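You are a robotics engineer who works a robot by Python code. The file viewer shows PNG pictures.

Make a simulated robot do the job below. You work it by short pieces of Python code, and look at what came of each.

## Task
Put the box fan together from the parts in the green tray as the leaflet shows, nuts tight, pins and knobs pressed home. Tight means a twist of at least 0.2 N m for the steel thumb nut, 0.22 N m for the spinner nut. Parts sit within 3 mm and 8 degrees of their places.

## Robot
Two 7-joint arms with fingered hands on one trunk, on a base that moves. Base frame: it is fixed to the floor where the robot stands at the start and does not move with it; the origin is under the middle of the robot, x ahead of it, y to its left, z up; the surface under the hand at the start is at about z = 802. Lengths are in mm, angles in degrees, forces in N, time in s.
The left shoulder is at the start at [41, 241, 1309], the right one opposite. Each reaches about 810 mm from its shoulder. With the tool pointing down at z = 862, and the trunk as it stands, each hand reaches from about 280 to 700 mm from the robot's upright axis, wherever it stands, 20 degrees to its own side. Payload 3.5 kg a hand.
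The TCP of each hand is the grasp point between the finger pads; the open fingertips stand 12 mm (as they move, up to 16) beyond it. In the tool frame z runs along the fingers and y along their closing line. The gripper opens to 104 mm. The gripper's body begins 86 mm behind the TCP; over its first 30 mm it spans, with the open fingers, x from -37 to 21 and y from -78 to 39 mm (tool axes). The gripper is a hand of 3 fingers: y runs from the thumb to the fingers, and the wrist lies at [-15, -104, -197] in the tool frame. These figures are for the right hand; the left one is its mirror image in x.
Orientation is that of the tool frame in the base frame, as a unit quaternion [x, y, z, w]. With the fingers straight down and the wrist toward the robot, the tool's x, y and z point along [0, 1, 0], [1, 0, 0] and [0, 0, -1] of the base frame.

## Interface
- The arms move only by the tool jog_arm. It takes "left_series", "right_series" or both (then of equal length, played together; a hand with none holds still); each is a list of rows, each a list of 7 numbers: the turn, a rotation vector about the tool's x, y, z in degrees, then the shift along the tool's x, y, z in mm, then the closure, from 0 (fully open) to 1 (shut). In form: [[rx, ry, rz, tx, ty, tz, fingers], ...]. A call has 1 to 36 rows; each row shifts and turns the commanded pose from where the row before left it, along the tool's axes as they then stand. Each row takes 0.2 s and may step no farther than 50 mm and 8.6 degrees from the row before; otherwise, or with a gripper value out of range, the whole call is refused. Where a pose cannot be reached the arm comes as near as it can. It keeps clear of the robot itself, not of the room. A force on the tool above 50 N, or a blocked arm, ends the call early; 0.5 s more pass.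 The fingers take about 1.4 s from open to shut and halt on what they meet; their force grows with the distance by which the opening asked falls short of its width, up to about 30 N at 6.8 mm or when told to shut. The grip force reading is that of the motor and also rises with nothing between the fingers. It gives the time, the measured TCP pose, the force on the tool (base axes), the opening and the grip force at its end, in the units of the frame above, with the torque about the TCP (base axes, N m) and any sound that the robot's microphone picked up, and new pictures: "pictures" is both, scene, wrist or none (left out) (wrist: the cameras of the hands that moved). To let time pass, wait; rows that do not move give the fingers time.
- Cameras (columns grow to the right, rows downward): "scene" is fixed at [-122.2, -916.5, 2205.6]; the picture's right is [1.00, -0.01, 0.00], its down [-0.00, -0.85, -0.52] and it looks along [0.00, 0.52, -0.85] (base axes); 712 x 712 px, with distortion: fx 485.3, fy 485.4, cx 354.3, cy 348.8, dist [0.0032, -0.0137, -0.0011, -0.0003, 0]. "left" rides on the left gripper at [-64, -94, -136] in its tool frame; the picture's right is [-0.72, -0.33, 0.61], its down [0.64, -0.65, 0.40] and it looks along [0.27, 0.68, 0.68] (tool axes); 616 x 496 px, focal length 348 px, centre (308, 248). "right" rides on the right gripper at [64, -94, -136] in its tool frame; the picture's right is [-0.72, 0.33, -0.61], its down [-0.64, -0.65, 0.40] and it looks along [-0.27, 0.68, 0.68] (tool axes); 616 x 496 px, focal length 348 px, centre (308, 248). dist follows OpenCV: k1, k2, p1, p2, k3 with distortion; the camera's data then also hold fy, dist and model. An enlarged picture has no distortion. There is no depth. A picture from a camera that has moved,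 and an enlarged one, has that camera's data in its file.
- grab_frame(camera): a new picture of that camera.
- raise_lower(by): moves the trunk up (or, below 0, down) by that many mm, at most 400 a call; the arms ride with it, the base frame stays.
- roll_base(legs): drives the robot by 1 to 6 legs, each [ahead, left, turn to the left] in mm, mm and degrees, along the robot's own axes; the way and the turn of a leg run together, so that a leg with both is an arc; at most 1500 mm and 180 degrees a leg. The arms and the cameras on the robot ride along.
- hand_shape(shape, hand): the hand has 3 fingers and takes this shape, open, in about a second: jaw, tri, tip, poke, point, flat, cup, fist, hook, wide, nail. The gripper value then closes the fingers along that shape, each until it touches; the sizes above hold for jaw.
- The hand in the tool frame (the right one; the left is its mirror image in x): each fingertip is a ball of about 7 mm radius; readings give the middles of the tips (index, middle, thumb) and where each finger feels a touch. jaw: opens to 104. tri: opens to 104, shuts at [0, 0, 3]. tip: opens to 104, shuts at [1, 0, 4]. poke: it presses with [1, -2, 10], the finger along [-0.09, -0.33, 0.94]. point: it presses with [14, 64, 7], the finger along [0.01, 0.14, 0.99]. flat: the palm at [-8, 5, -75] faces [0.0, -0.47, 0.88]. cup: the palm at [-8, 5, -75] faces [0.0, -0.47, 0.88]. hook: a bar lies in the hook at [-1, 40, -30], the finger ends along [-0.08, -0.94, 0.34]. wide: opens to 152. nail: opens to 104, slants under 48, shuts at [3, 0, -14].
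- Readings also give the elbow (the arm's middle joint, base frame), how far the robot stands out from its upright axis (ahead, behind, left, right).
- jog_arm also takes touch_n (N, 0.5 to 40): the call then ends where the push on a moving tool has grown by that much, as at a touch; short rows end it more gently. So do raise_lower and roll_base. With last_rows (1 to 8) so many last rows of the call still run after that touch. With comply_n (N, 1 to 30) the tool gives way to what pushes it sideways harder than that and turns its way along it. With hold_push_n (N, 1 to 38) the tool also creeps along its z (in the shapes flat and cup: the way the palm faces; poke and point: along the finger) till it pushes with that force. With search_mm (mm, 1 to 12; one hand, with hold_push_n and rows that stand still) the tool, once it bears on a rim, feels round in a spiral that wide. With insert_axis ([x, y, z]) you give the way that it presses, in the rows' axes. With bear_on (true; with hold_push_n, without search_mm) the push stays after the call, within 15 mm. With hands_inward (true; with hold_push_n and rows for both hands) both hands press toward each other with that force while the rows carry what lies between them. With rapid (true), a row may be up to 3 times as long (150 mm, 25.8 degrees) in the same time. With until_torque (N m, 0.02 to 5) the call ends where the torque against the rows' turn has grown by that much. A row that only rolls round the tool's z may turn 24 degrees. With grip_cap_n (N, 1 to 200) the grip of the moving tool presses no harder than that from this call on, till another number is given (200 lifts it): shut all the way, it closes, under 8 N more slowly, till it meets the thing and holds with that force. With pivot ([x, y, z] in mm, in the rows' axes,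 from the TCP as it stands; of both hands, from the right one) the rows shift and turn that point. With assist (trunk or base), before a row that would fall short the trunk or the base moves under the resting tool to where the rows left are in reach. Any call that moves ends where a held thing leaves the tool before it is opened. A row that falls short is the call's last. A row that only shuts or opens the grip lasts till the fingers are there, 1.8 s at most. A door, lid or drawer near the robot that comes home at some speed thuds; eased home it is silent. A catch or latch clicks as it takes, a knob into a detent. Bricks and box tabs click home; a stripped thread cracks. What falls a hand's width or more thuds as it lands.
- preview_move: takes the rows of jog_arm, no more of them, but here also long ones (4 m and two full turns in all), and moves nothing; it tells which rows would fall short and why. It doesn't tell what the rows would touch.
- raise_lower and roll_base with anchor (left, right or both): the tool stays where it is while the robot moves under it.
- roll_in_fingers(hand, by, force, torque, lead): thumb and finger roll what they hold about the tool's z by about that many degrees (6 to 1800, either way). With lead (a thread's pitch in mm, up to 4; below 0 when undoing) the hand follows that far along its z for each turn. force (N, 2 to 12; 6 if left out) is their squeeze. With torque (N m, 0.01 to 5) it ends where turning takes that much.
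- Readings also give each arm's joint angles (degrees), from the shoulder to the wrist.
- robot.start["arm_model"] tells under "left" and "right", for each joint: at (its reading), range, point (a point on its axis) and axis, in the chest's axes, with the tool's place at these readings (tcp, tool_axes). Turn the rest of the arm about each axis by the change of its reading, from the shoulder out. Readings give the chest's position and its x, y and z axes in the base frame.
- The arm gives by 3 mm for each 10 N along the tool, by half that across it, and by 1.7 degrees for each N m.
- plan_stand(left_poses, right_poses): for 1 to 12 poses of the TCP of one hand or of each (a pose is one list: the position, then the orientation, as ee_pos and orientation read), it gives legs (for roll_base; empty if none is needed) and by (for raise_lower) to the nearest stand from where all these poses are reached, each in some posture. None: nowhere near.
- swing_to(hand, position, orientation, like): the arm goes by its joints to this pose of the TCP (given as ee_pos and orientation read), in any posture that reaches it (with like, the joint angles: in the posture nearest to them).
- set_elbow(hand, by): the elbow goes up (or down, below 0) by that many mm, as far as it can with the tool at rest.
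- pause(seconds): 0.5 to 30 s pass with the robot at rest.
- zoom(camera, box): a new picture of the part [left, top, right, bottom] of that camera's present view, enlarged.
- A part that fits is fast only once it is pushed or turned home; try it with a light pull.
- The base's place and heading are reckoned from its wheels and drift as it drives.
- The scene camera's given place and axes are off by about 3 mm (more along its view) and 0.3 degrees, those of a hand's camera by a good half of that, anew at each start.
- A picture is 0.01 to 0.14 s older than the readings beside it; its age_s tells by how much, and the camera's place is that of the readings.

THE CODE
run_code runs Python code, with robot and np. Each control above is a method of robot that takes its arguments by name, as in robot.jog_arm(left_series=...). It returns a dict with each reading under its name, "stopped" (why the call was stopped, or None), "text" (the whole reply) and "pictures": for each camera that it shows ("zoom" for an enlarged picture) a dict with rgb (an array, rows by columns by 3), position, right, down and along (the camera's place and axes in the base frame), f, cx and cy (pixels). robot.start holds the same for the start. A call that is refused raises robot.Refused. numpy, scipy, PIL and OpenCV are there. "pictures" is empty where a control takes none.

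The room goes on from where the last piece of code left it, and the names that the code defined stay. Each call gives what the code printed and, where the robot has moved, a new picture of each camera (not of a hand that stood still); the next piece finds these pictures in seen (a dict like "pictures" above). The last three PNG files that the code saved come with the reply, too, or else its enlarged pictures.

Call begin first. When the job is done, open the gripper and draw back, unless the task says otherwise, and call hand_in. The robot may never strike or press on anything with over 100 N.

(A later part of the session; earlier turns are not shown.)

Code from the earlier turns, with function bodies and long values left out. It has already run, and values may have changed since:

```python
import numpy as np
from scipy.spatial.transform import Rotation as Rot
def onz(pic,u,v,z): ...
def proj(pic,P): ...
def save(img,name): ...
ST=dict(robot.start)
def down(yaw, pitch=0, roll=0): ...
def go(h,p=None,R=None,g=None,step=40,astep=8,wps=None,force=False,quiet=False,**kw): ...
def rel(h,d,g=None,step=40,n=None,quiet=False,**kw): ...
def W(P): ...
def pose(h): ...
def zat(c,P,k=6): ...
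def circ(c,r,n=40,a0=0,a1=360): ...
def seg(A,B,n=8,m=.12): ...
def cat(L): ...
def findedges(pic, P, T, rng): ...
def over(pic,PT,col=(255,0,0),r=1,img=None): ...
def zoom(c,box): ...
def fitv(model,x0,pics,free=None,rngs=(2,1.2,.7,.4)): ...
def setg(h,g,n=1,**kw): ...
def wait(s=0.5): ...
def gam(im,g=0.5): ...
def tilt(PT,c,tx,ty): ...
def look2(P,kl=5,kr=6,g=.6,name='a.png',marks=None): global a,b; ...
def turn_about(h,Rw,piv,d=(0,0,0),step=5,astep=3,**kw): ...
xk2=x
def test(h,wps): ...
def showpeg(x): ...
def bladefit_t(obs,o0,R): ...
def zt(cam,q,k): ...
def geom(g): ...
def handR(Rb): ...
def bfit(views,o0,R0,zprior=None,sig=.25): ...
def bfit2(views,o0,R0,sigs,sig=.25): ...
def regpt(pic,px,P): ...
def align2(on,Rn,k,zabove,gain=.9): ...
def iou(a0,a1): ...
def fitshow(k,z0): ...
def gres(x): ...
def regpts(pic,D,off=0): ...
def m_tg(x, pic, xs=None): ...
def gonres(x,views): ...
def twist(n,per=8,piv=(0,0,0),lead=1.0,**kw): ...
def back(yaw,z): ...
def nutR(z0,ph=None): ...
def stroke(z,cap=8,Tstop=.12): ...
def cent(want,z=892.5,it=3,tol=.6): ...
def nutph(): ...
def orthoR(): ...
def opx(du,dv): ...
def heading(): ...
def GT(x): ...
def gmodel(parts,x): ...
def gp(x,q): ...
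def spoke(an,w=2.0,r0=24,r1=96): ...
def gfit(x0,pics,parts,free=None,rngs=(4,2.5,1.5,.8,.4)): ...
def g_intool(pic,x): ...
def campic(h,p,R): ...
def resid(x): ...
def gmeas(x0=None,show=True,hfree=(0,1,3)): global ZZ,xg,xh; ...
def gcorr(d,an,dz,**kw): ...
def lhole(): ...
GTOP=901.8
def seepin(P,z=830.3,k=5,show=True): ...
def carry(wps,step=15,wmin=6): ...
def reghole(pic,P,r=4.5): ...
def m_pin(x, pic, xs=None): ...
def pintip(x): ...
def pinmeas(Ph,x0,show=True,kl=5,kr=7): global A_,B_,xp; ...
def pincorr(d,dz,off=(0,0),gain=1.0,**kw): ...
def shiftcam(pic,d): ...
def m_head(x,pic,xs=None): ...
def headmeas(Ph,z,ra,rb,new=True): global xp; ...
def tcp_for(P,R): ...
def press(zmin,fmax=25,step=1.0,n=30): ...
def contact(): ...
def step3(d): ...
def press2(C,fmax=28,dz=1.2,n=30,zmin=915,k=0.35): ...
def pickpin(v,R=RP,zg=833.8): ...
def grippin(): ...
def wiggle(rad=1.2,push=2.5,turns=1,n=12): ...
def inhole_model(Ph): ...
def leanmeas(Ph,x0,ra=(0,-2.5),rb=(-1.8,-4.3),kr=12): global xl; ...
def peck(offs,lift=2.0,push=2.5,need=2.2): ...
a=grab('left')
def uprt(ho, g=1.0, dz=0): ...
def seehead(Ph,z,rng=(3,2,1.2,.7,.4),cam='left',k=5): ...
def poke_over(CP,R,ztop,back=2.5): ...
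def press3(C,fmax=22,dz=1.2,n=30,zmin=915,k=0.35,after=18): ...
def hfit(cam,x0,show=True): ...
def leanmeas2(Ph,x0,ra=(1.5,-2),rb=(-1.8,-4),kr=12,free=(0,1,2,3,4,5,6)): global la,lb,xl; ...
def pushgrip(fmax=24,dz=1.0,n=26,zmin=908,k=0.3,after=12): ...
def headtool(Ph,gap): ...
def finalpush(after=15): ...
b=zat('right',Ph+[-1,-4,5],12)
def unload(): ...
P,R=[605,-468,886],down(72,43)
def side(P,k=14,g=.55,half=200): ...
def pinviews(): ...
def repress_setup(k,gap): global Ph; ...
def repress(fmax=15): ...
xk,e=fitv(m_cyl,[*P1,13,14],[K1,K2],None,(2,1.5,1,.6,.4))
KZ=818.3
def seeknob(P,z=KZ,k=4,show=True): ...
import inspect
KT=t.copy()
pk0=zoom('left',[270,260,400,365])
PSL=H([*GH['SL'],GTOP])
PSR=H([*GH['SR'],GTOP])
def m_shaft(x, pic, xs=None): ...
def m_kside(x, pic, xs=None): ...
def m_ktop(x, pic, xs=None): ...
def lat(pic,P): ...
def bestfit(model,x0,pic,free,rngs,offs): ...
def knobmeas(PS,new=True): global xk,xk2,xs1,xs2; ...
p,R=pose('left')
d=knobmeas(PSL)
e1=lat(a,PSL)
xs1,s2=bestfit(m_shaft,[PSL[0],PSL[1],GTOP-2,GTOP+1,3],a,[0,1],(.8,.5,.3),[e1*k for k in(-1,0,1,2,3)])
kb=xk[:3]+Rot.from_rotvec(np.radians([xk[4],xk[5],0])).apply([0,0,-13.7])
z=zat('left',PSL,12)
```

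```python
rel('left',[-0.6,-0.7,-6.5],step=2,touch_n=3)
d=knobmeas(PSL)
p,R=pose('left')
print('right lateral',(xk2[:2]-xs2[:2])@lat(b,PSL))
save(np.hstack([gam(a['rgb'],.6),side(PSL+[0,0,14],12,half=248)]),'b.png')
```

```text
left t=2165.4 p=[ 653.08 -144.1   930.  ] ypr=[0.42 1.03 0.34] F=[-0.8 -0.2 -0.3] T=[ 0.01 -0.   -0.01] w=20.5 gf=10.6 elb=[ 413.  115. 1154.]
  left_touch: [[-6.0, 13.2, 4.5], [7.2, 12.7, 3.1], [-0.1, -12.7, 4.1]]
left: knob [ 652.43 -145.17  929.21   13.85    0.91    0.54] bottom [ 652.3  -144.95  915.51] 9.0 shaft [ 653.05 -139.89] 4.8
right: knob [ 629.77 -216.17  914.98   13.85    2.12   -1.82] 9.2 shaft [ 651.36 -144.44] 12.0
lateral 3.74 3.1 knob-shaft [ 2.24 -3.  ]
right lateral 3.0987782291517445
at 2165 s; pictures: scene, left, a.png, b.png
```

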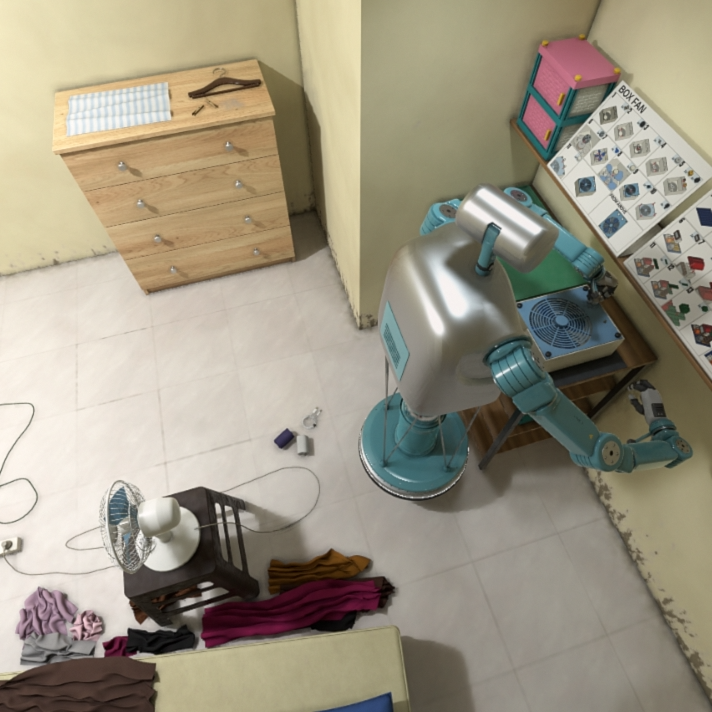

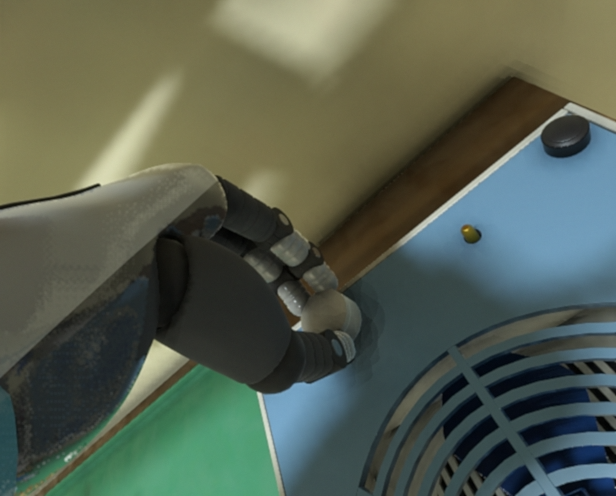

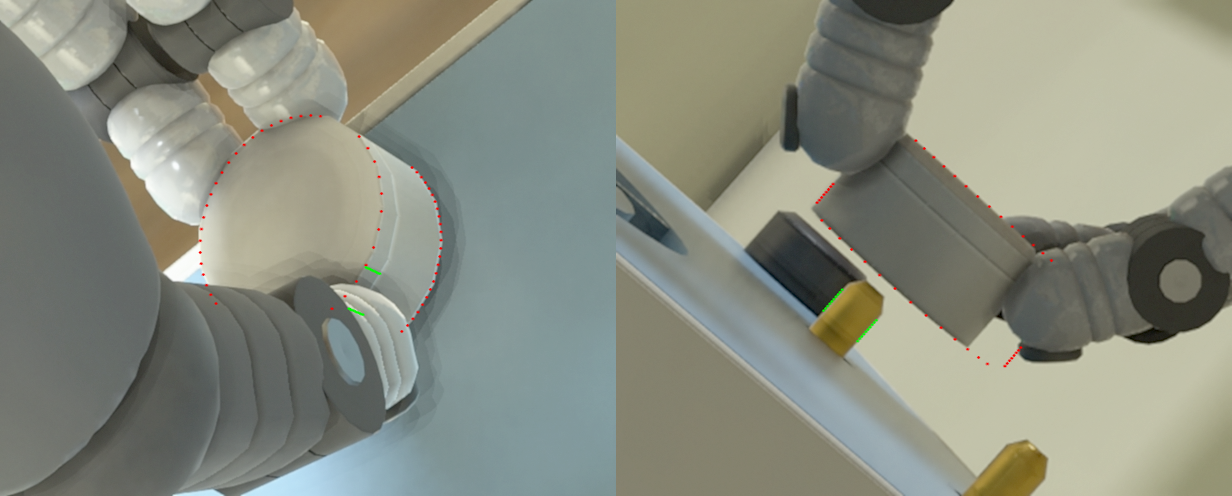

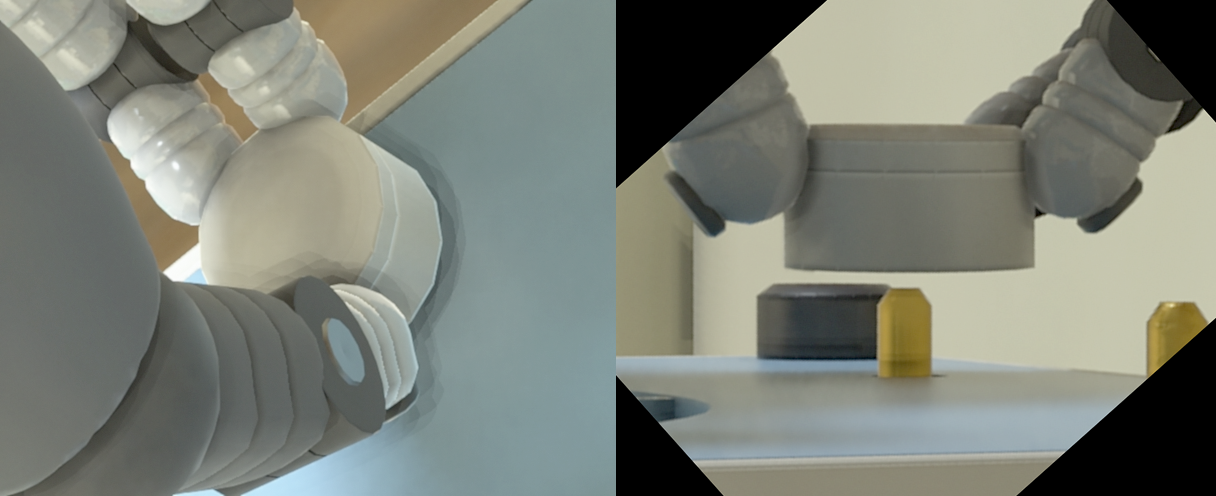

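```python
step3([-0.4,0.2,-1.2])
sn=pushgrip(fmax=6,dz=1.0,n=9,zmin=914,after=5)
save(side(PSL+[0,0,14],12,half=248),'a.png')
```

```text
p [ 652.3 -145.6  927.5] F [0.1 0.2 0. ] w 20.5 gf 11.0 tz [4.4, 3.1, 4.2] 
p [ 652.4 -144.2  926.4] F [ 0.  -0.1 -0. ] w 20.8 gf 11.0 tz [4.2, 3.8, 2.6] 
p [ 652.4 -144.9  926.3] F [0.5 0.3 0.3] w 20.8 gf 11.2 tz [5.0, 3.2, 3.1] 
p [ 653.9 -144.   923.9] F [-0.1  0.3  0.4] w 21.2 gf 11.1 tz [4.3, 3.2, 2.8] 
p [ 653.5 -144.3  923.1] F [ 0.4 -0.   0.5] w 21.4 gf 11.0 tz [4.5, 3.0, 2.9] 
p [ 653.4 -144.4  923.1] F [-0.  -0.2 -0.1] w 21.4 gf 11.1 tz [4.3, 3.1, 2.6] 
p [ 651.8 -143.4  922.8] F [-0.5 -0.4  0.1] w 21.4 gf 10.2 tz [3.7, 2.7, 3.5] 
p [ 651.4 -144.8  921.3] F [ 0.2 -0.4 -0.5] w 21.4 gf 11.3 tz [4.2, 3.0, 3.6] 
p [ 652.5 -144.6  919.7] F [ 0.2 -0.3 -0.4] w 21.4 gf 11.4 tz [3.9, 2.7, 3.2]
at 2173 s; pictures: scene, left, a.png
```

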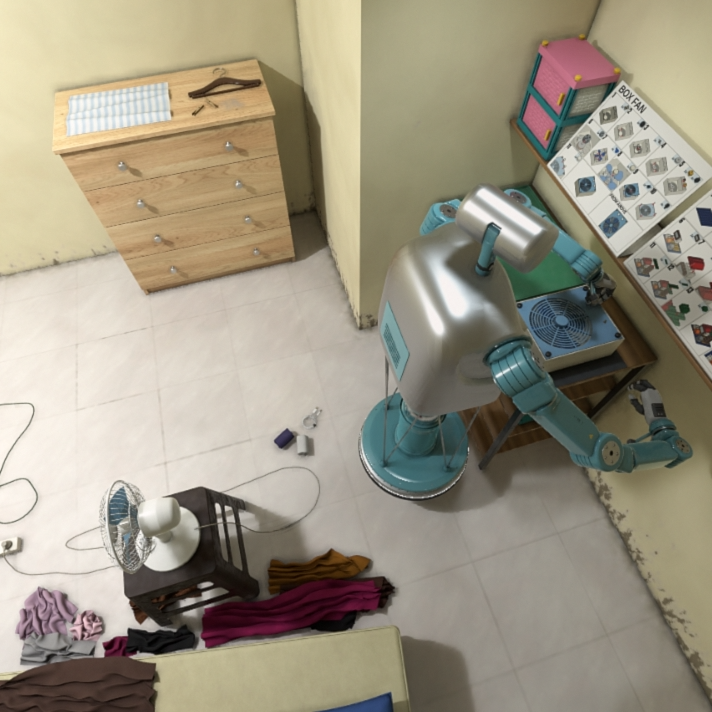

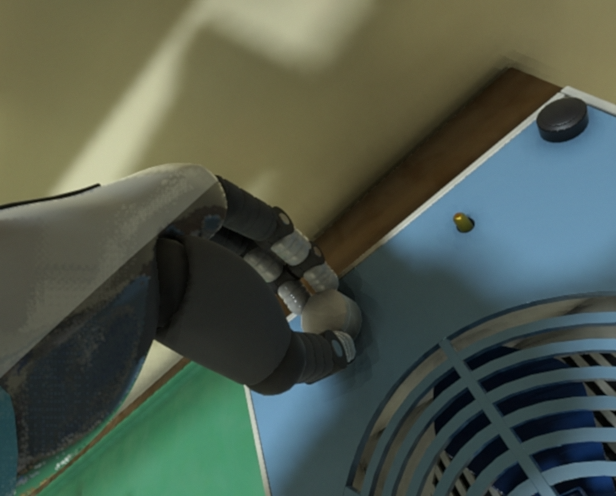

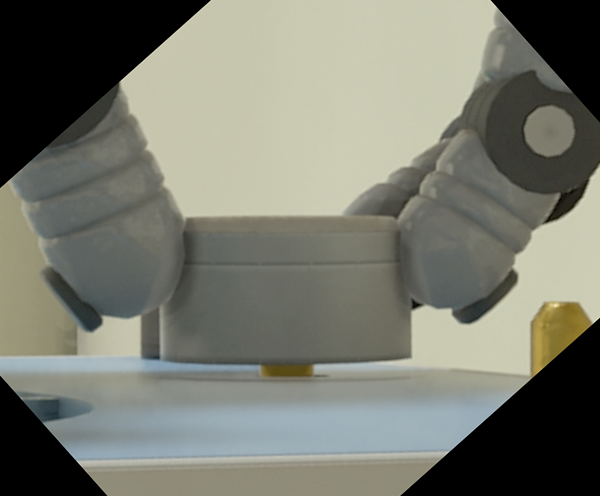

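```python
setg('left',1.0,n=2,grip_cap_n=15)
sn=pushgrip(fmax=16,dz=1.0,n=10,zmin=909,after=14)
save(side(PSL+[0,0,10],14,half=248),'a.png')
```

```text
w 20.4 gf 14.7 tips [[-9.3, 16.8, 4.7], [9.2, 16.6, 4.0], [0.4, -17.9, 2.6]] {'left_mean force': [-0.16, 0.17, -0.58], 'left_touch': [[-6.9, 13.0, 4.7], [6.7, 13.5, 3.9], [-0.2, -13.2, 3.0]], 'right_mean force': [-0.03, -0.21, -0.15]}
p [ 651.9 -145.1  918.6] F [ 0.2  0.1 -0.2] w 20.4 gf 15.4 tz [4.3, 3.3, 3.2] 
p [ 651.8 -145.2  918.1] F [-0.1 -0.1  1. ] w 20.4 gf 15.5 tz [4.3, 3.8, 3.0] 
p [ 652.2 -144.8  917.8] F [0.2 0.4 1.6] w 20.4 gf 14.6 tz [3.4, 4.1, 3.1] 
p [ 652.3 -143.2  917.2] F [ 0.3 -0.2  4. ] w 20.4 gf 15.1 tz [3.4, 4.0, 2.7] snap
p [ 652.3 -143.2  916.9] F [-0.6  0.5  5.1] w 20.4 gf 15.4 tz [4.0, 4.3, 3.1] 
p [ 652.4 -143.3  916.9] F [-0.5  0.6  5.5] w 20.4 gf 14.8 tz [4.5, 4.5, 2.6] 
p [ 654.1 -143.4  916. ] F [1.1 0.1 8.3] w 20.4 gf 14.9 tz [3.9, 3.2, 2.7] 
p [ 654.1 -143.4  916. ] F [1.4 0.2 8.1] w 20.4 gf 15.3 tz [3.7, 3.6, 3.2] 
p [ 653.7 -143.2  916.1] F [1.3 1.2 9.5] w 20.5 gf 15.4 tz [3.5, 3.3, 2.8] 
p [ 654.8 -143.8  915.3] F [-0.3  0.9  9.5] w 20.5 gf 15.3 tz [2.3, 3.0, 2.2]
at 2180 s; pictures: scene, left, a.png
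```

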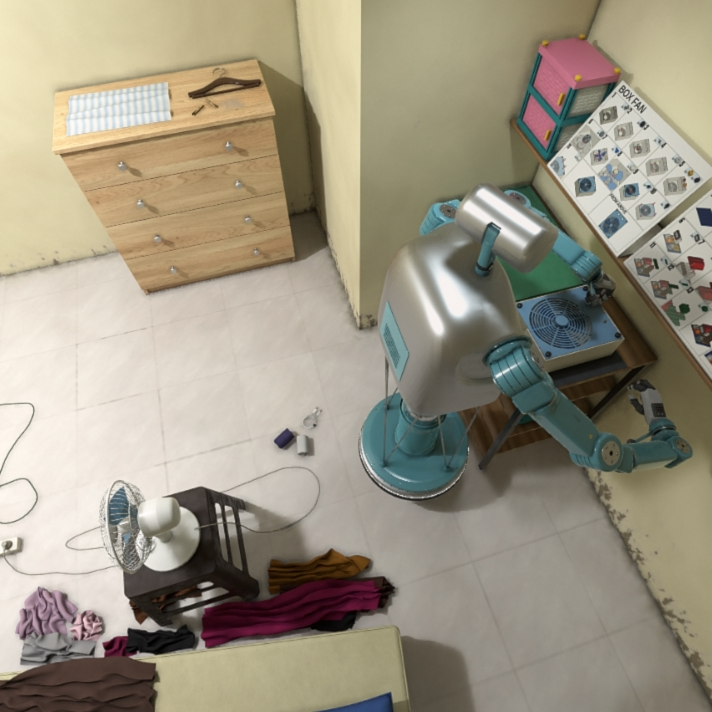

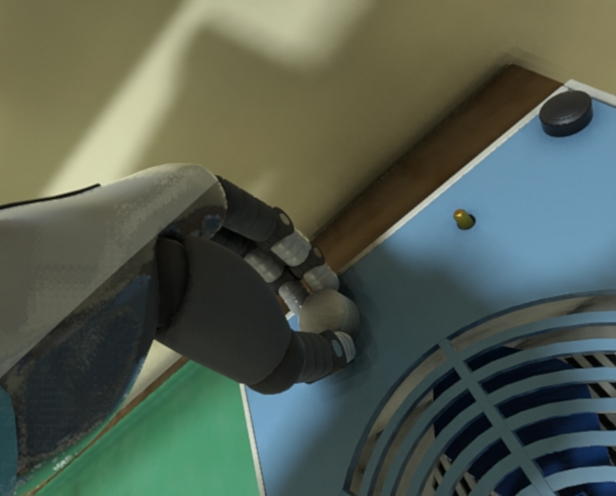

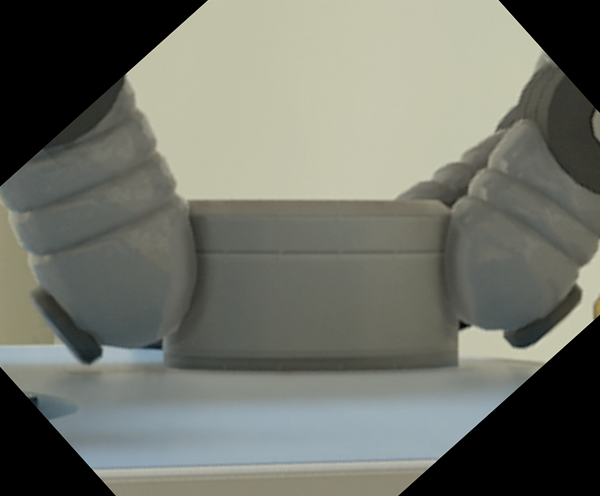

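```python
s0=side(PSL+[0,0,8],16,half=200)
sn=pushgrip(fmax=14,dz=1.0,n=5,zmin=909,after=14)
s1=side(PSL+[0,0,8],16,half=200)
unload()
setg('left',0.6,n=1)
rel('left',[0,0,22],step=8,touch_n=4)
s2=side(PSL+[0,0,8],16,half=200)
save(np.hstack([s0,s1,s2]),'a.png')
```

```text
p [ 653.4 -143.   915.4] F [ 0.6  0.7 10.2] w 20.5 gf 14.5 tz [2.1, 1.0, 2.7] 
p [ 653.4 -142.9  915.3] F [-0.2  0.5 12.2] w 20.5 gf 15.3 tz [1.7, 1.7, 4.7] 
p [ 653.4 -142.9  915.3] F [-0.5 -0.1 14.5] w 20.5 gf 15.2 tz [0.9, 1.7, 4.6] 
unloaded [ 0.5 -0.4  3. ] [ 652.97 -143.02  915.9 ]
w 44.1 gf 0.0 tips [[-9.0, 28.0, 4.0], [8.7, 26.7, 4.3], [-0.5, -32.1, 2.6]] {'left_mean force': [0.19, 0.15, 2.27], 'left_touch': [None, None, [-4.4, -36.9, 11.8]], 'right_mean force': [0.04, -0.03, -0.01]}
left t=2187.5 p=[ 652.79 -143.28  936.3 ] ypr=[0.35 0.85 0.21] F=[-0.3  0.2 -0.7] T=[ 0.01 -0.    0.04] w=41.3 gf=0.0 elb=[ 417.  117. 1159.]
at 2188 s; pictures: scene, left, a.png
```

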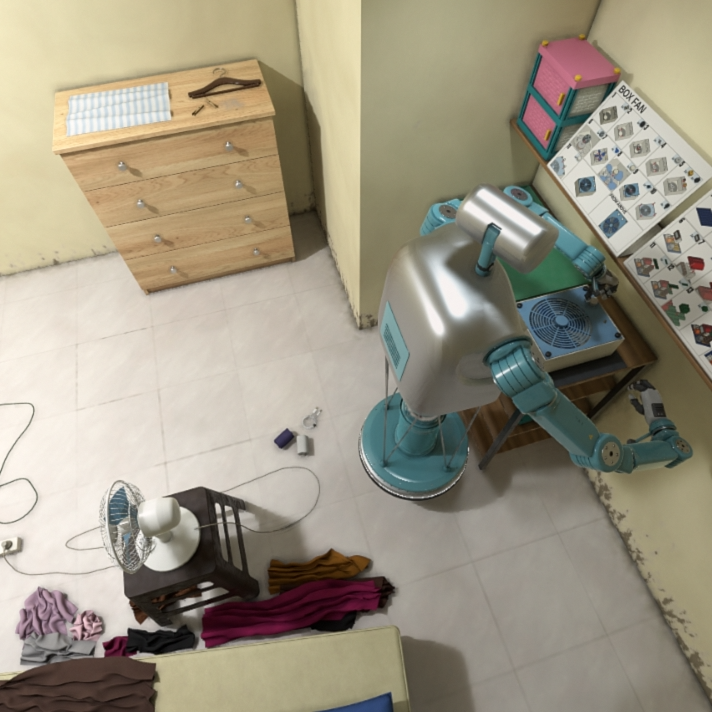

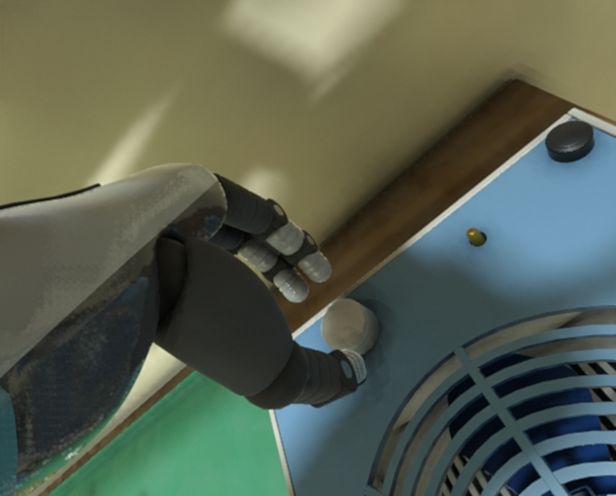

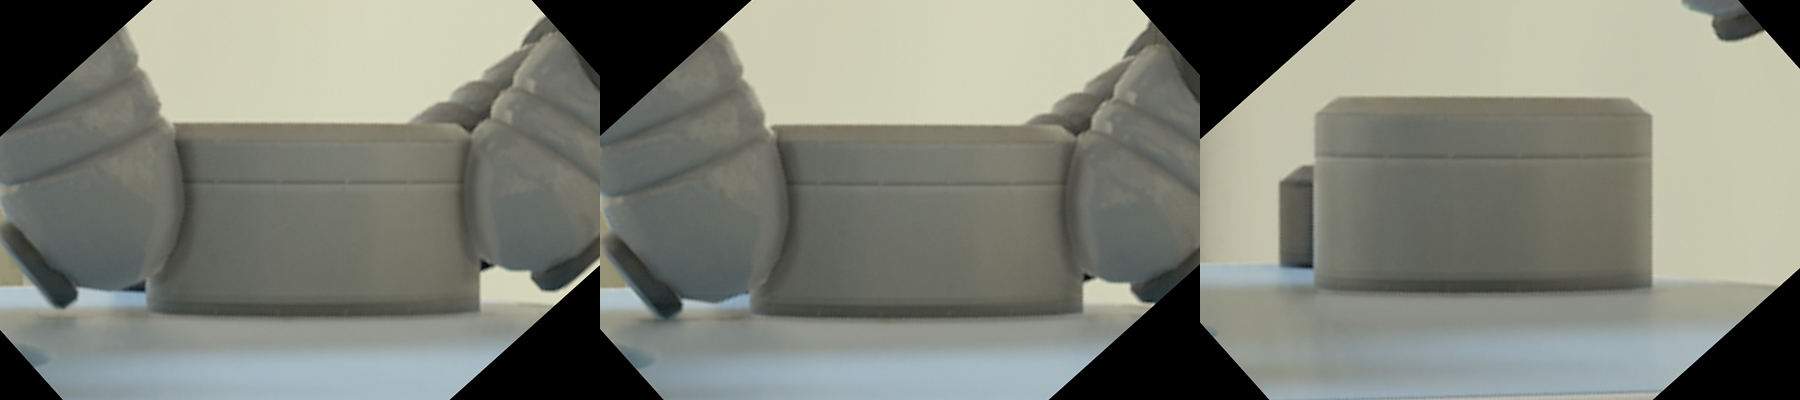

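```python
for yaw in (0,15,30):
    wps=[([600,-130,945],down(0,2)),([590,60,945],down(yaw/2,2)),([600,200,890],down(yaw,2)),([684,226,850],down(yaw,1.5)),([684,226,820],down(yaw,1.5))]
    for i in (3,4,5): test('left',wps[:i])
```

```text
[600 200 890] [0. 2. 0.] (32, 'body', 'shelf', 0) 0.1 [ 74.  73. -92.  98.  50. -37.  47.] every row is in reach
left fingertips at the last pose, as now bent (base frame): [[553.0, 356.0, 886.0], [547.0, 373.0, 886.0], [496.0, 349.0, 885.0]
[684 226 850] [0. 1. 0.] (32, 'body', 'shelf', 0) 0.1 [ 75.  55. -94.  65.  73. -28.  22.] every row is in reach
left fingertips at the last pose, as now bent (base frame): [[627.0, 404.0, 846.0], [621.0, 422.0, 846.0], [569.0, 398.0, 846.0]
[684 226 820] [0. 1. 0.] (32, 'body', 'shelf', 0) 0.1 [ 72.  52. -94.  59.  75. -24.  20.] every row is in reach
left fingertips at the last pose, as now bent (base frame): [[627.0, 404.0, 816.0], [621.0, 422.0, 816.0], [569.0, 398.0, 816.0]
[600 200 890] [15.  2.  0.] (32, 'body', 'shelf', 0) 0.0 [ 72.  70. -89. 101.  39. -49.  69.] every row is in reach
left fingertips at the last pose, as now bent (base frame): [[552.0, 364.0, 887.0], [542.0, 379.0, 887.0], [499.0, 342.0, 886.0]
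[684 226 850] [15.  1. -0.] (32, 'body', 'shelf', 0) 0.0 [ 73.  54. -91.  69.  51. -38.  53.] every row is in reach
left fingertips at the last pose, as now bent (base frame): [[626.0, 412.0, 846.0], [616.0, 427.0, 846.0], [572.0, 391.0, 846.0]
[684 226 820] [15.  1. -0.] (32, 'body', 'shelf', 0) 0.0 [ 70.  51. -91.  64.  50. -34.  54.] every row is in reach
left fingertips at the last pose, as now bent (base frame): [[626.0, 412.0, 816.0], [616.0, 427.0, 816.0], [572.0, 391.0, 816.0]
[600 200 890] [30.  2. -0.] (32, 'body', 'shelf', 0) 0.0 [ 71.  67. -88. 102.  35. -63.  85.] every row is in reach
left fingertips at the last pose, as now bent (base frame): [[550.0, 371.0, 886.0], [536.0, 383.0, 886.0], [503.0, 337.0, 885.0]
[684 226 850] [30.  1.  0.] (32, 'body', 'shelf', 0) 0.0 [ 72.  52. -88.  70.  42. -50.  72.] every row is in reach
left fingertips at the last pose, as now bent (base frame): [[623.0, 419.0, 846.0], [610.0, 431.0, 846.0], [577.0, 385.0, 846.0]
[684 226 820] [30.  1.  0.] (32, 'body', 'shelf', 0) 0.0 [ 69.  49. -89.  65.  40. -46.  73.] every row is in reach
left fingertips at the last pose, as now bent (base frame): [[623.0, 419.0, 816.0], [609.0, 431.0, 816.0], [577.0, 385.0, 816.0]
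at 2188 s; pictures: scene
```

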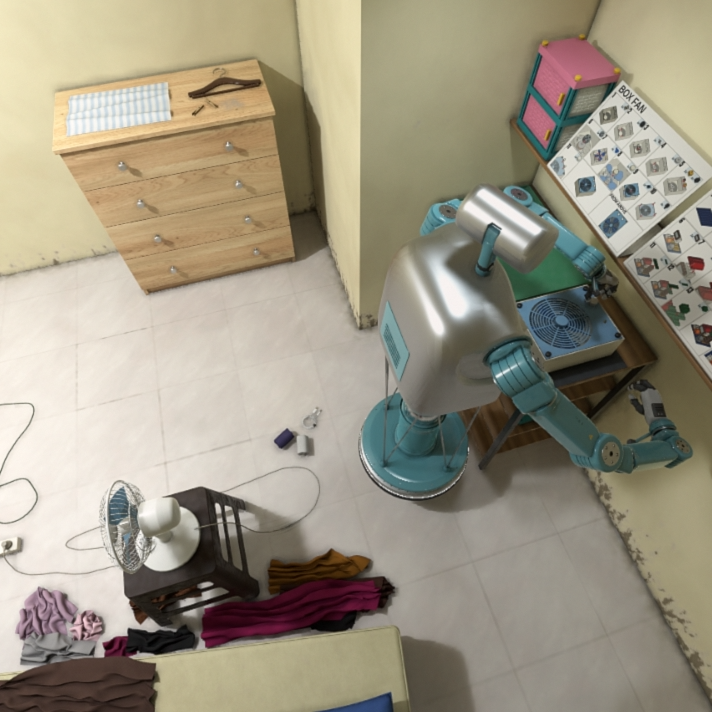

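```python
RG=down(15,1.5)
go('left',wps=[([645,-143,944],down(0,2)),([600,-130,948],down(0,2)),([590,60,945],down(8,2)),([600,200,890],RG),([684,226,855],RG)],step=30)
t=seeknob([684,226])
```

```text
near (23, 'flange', 'shelf', 0)
left t=2192.0 p=[687.21 225.62 854.8 ] ypr=[14.77  1.28  0.07] F=[ 0.9 -0.5 -1. ] T=[ 0.03 -0.01 -0.02] w=41.3 gf=0.0 elb=[ 322.  260. 1157.]
knob [685.23 225.59 818.3 ] 0.05 in tool [ 0.73 -2.87 36.48]
at 2192 s; pictures: scene, left, a.png
```

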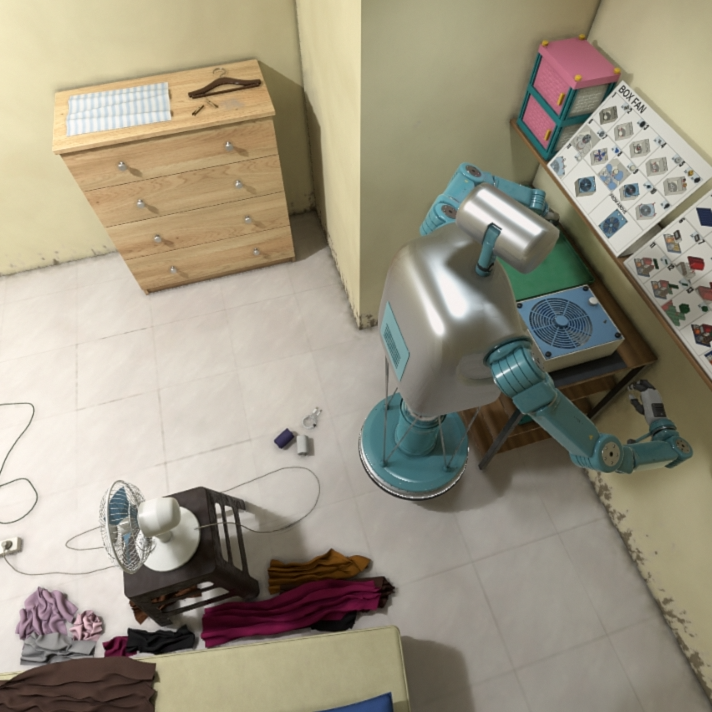

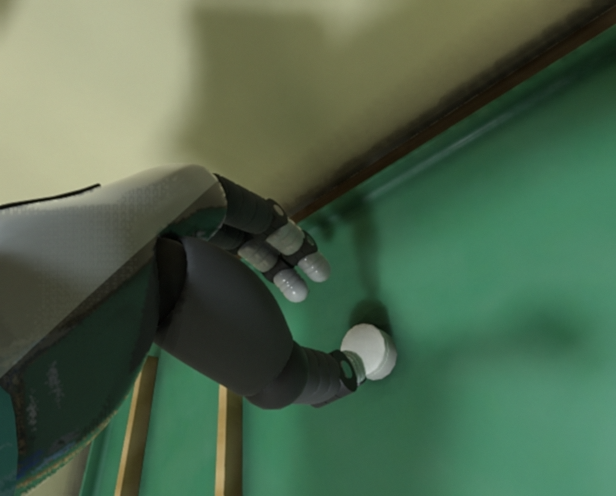

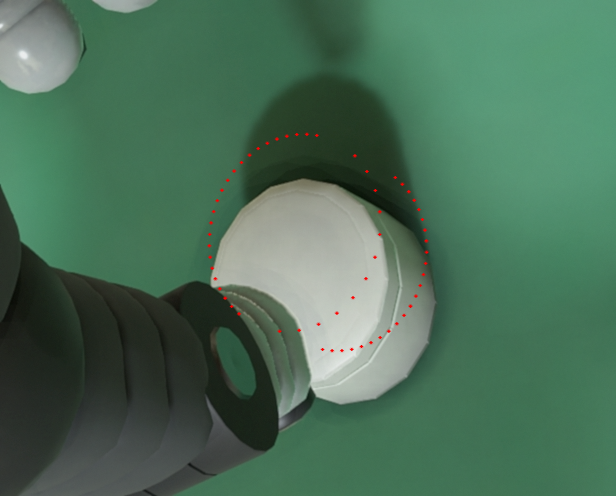

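```python
z=zat('left',[684,226,KZ-5],4)
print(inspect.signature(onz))
P=onz(z,(298,285),KZ); print(P)
P=np.ravel(P)
t=seeknob(P[:2])
```

```text
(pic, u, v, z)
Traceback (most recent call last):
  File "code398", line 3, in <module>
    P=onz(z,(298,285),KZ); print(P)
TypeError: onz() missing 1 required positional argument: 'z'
at 2192 s; pictures: 4257_zoom.png
```

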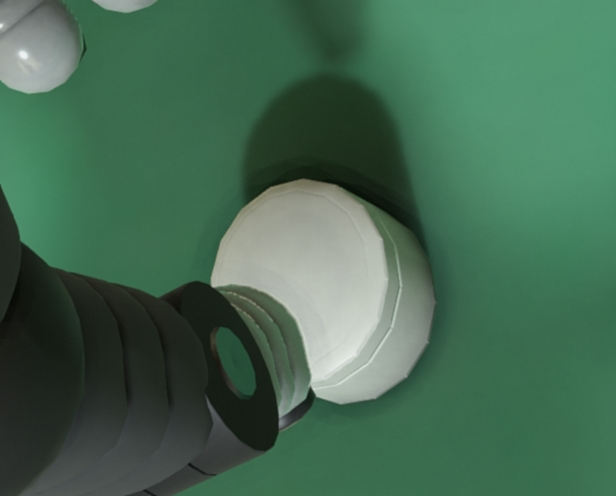

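```python
P=np.ravel(onz(z,298,285,KZ)); print(P)
t=seeknob(P[:2])
```

```text
[677.47 226.43 818.3 ]
knob [678.17 226.52 818.3 ] 0.12 in tool [ 3.44 -9.45 36.33]
at 2192 s; pictures: a.png
```

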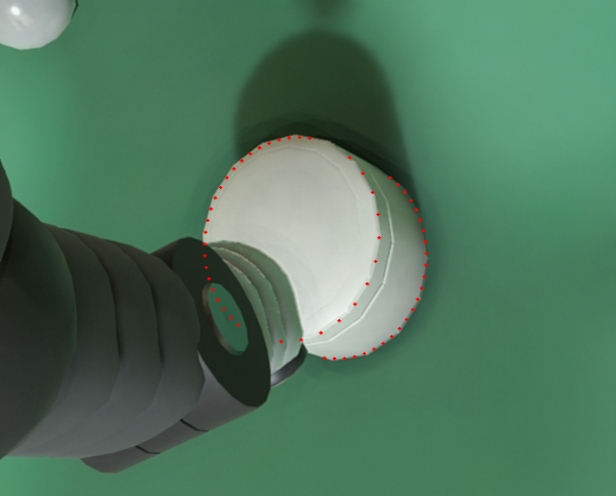

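```python
p,R=pose('left')
d=R.apply(t-np.array([0,-0.8,19]))
rel('left',d,step=6,touch_n=4)
t=seeknob([678.2,226.5],show=False)
p,R=pose('left')
d=R.apply(t-np.array([0,-0.8,2.0])); print(d)
assert np.hypot(*d[:2])<3.5
rel('left',d,step=4,touch_n=3)
t=seeknob([678.2,226.5])
```

```text
left t=2193.1 p=[677.93 226.62 838.2 ] ypr=[14.92  1.49 -0.08] F=[-0.2  0.1  0.9] T=[ 0.02  0.01 -0.03] w=41.3 gf=0.1 elb=[ 317.  259. 1149.]
knob [678.85 225.4  818.3 ] 0.08 in tool [-0.88 -0.85 19.18]
[  0.61  -0.77 -17.18]
left t=2194.4 p=[675.84 225.86 820.7 ] ypr=[14.92  1.49 -0.08] F=[-0.2  0.3 -0.2] T=[-0.    0.02  0.02] w=41.3 gf=0.1 elb=[ 320.  254. 1140.]
knob [678.54 226.47 818.3 ] 0.07 in tool [-0.07  0.96  3.36]
at 2194 s; pictures: scene, left, a.png
```

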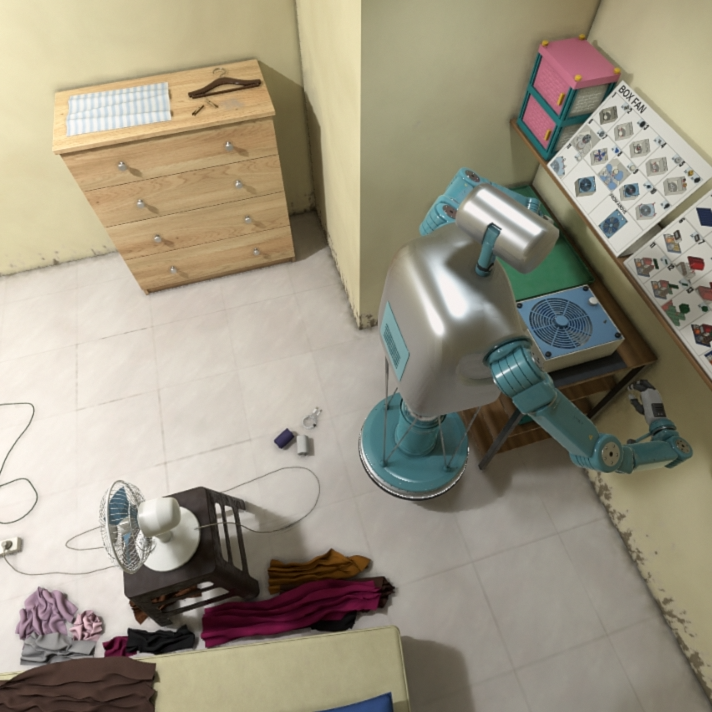

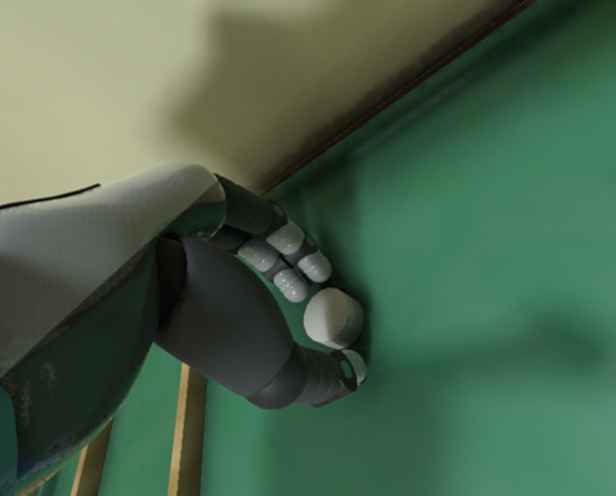

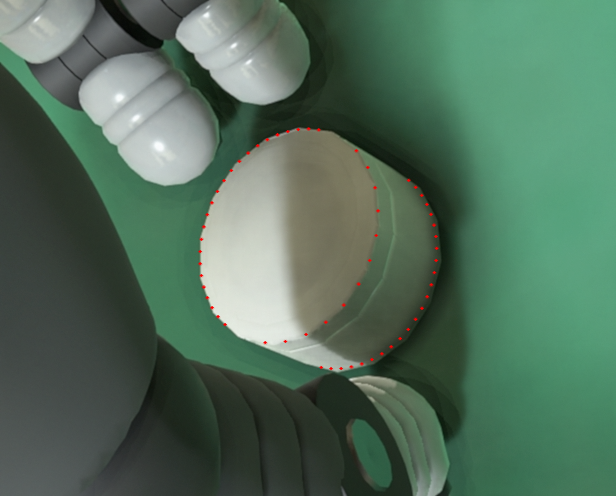

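```python
p,R=pose('left')
step3(R.apply([-0.3,0.8,1.2]))
print(pose('left')[0]); t=seeknob([678.5,226.5],show=False)
setg('left',0.70,grip_cap_n=5)
setg('left',1.0,grip_cap_n=5); wait(.5); print(W(ST['left_mean force']),ST['left_touch'])
setg('left',1.0,n=2,grip_cap_n=11); wait(.5); print(W(ST['left_mean force']),ST['left_touch'])
t=seeknob([678.5,226.5],show=False)
pk2=zoom('left',[270,260,400,365])
save(np.hstack([pk0['rgb'],pk2['rgb']]),'a.png')
```

```text
[677.38 226.15 819.1 ]
knob [679.44 226.7  818.3 ] 0.11 in tool [0.72 0.54 1.18]
w 30.9 gf 0.1 tips [[-8.5, 21.7, 4.0], [7.8, 21.9, 3.7], [0.3, -22.7, 3.0]] {'left_mean force': [0.13, 0.19, 0.05], 'right_mean force': [-0.07, 0.16, 0.05]}
w 22.9 gf 3.6 tips [[-9.0, 18.3, 3.9], [7.5, 17.9, 4.1], [-0.2, -18.7, 3.0]] {'left_mean force': [0.21, 0.04, -0.03], 'left_touch': [[-7.5, 12.7, 4.1], [5.2, 13.1, 4.9], [-1.8, -13.3, 2.8]], 'right_mean force': [0.04, 0.03, -0.29]}
[0.33 0.05 0.21] [[-6.5, 12.4, 5.0], [4.8, 13.6, 3.0], [-1.1, -12.7, 2.7]]
w 22.9 gf 10.4 tips [[-9.0, 18.3, 3.9], [8.9, 17.5, 3.0], [-0.5, -18.8, 2.3]] {'left_mean force': [0.24, -0.21, -0.19], 'left_touch': [[-7.2, 13.2, 4.3], [7.6, 13.2, 3.2], [0.2, -12.2, 2.7]], 'right_mean force': [0.13, 0.12, -0.19]}
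[ 0.04 -0.07 -0.17] [[-7.1, 13.5, 4.2], [6.4, 12.8, 3.1], [-0.2, -13.0, 3.1]]
knob [680.16 226.65 818.3 ] 0.08 in tool [0.54 1.12 1.2 ]
at 2199 s; pictures: scene, left, a.png
```

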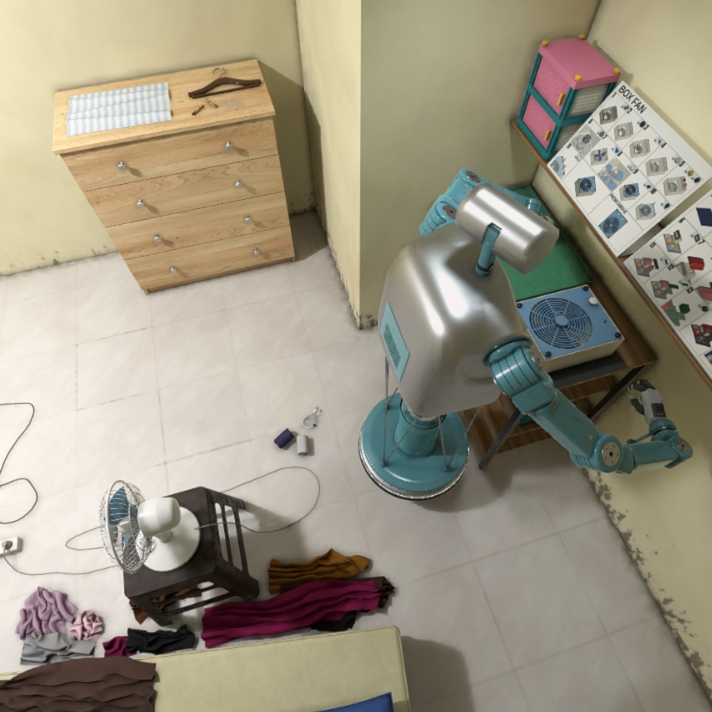

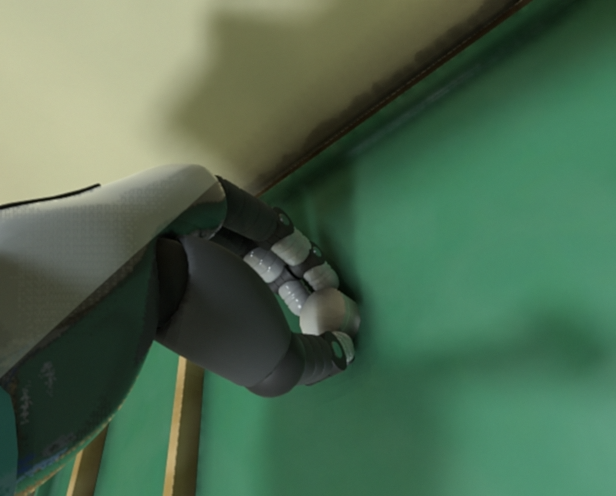

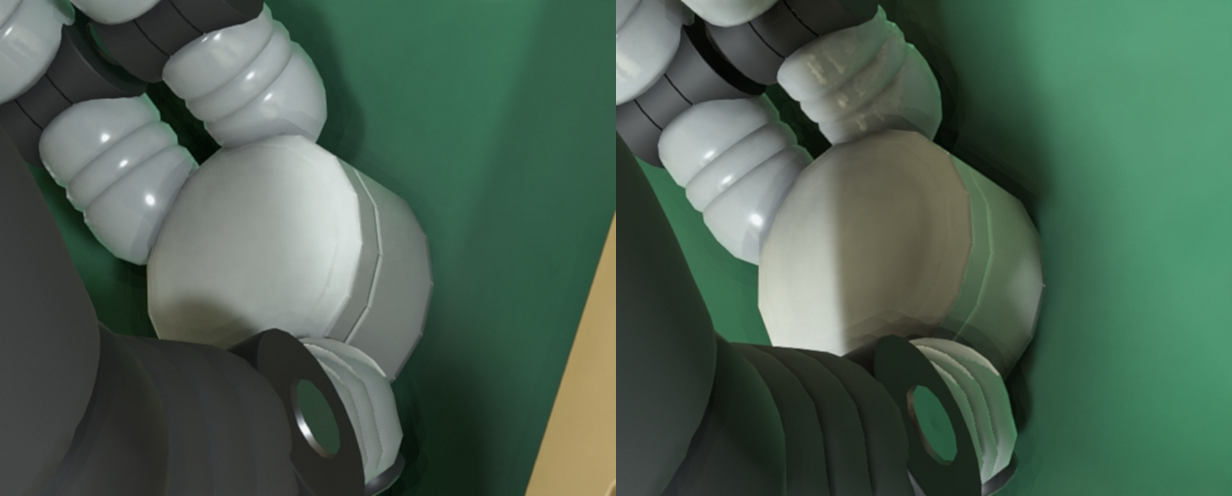

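```python
KT=np.array([0.2,0.4,0.3])
rel('left',[0,0,24],step=8)
RK=down(0,1.5)
wps=[([670,224,865],RG),([600,200,900],RG),([590,60,955],down(8,2)),([590,-120,958],RK),([595,-221,952],RK),([PSR[0],PSR[1]-2,941],RK)]
test('left',wps)
carry(wps[:5],step=20,wmin=15)
test('left',wps[5:])
```

```text
left t=2199.8 p=[677.91 224.75 842.9 ] ypr=[14.92  1.49 -0.08] F=[ 1.4 -0.3 -0.4] T=[-0.04 -0.04 -0.02] w=21.5 gf=10.9 elb=[ 317.  261. 1155.]
  left_touch: [[-7.3, 13.6, 3.1], [5.7, 13.3, 2.3], [0.1, -12.9, 3.0]]
[ 653. -224.  941.] [0. 1. 0.] (16, 'flange', 'shelf', 15) 0.2 [ 81.   8. -88.  78.  38. -76.  77.] every row is in reach
left fingertips at the last pose, as now bent (base frame): [[709.0, -38.0, 937.0], [704.0, -21.0, 937.0], [672.0, -38.0, 938.0]
[671.9 224.6 865.9] 21.6 11.4 [[-6.8, 14.1, 4.2], [6.9, 11.7, 2.2], [0.8, -13.5, 3.0]]
[599.7 199.  899.4] 22.0 11.2 [[-7.6, 13.0, 4.5], [6.0, 12.1, 3.3], [0.3, -13.7, 2.7]]
[589.6  61.3 954.3] 19.7 10.8 [[-7.2, 12.8, 3.4], [6.2, 11.7, 4.3], [-0.7, -14.1, 2.6]]
[ 589.6 -121.   958.7] 19.7 11.2 [[-7.2, 12.6, 3.6], [6.4, 11.6, 4.2], [-0.7, -13.7, 3.2]]
[ 595.6 -221.3  952.1] 20.0 10.6 [[-5.3, 14.0, 4.3], [6.2, 12.3, 4.3], [-0.2, -13.7, 3.5]]
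[ 653. -224.  941.] [0. 1. 0.] (16, 'flange', 'shelf', 1) 0.0 [ 81.   9. -88.  79.  38. -76.  77.] every row is in reach
left fingertips at the last pose, as now bent (base frame): [[708.0, -38.0, 937.0], [703.0, -22.0, 937.0], [671.0, -39.0, 937.0]
at 2208 s; pictures: scene, left
```

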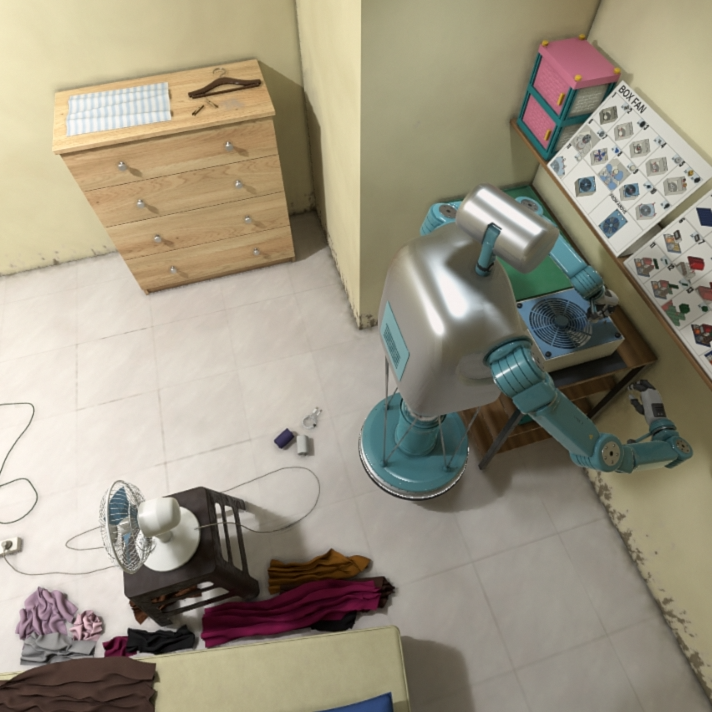

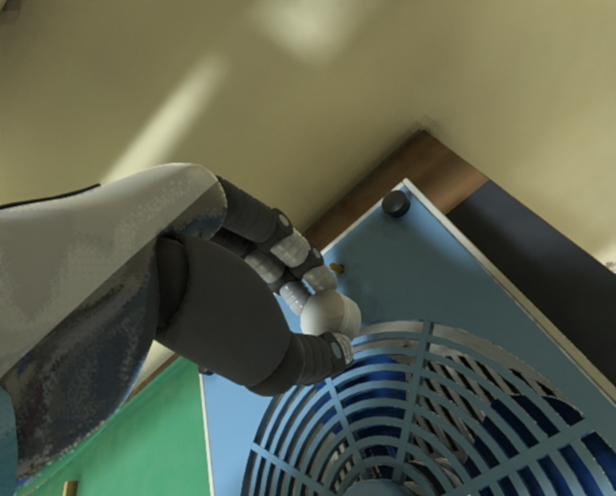

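```python
go('left',[PSR[0],PSR[1]-2.5,940],RK,step=12,touch_n=5)
d=knobmeas(PSR)
save(side(PSR+[0,0,18],10,half=248),'b.png')
```

```text
near (17, 'flange', 'shelf', 4)
left t=2211.1 p=[ 654.04 -223.12  938.9 ] ypr=[-0.31  1.49  0.12] F=[ 0.9  0.2 -1. ] T=[-0.02 -0.01  0.02] w=20.0 gf=10.6 elb=[ 429.   46. 1159.]
  left_touch: [[-6.6, 12.5, 3.7], [5.7, 11.9, 3.5], [0.3, -12.7, 3.1]]
left: knob [ 653.61 -222.37  938.61   13.85   -1.14    0.81] bottom [ 653.42 -222.64  924.92] 9.3 shaft [ 653.65 -222.86] 7.8
right: knob [ 651.4  -222.26  925.43   13.85   -4.62    2.01] 10.9 shaft [ 654.16 -216.39] 12.0
lateral -0.31 -0.28 knob-shaft [-0.21  0.23]
at 2211 s; pictures: scene, left, a.png, b.png
```

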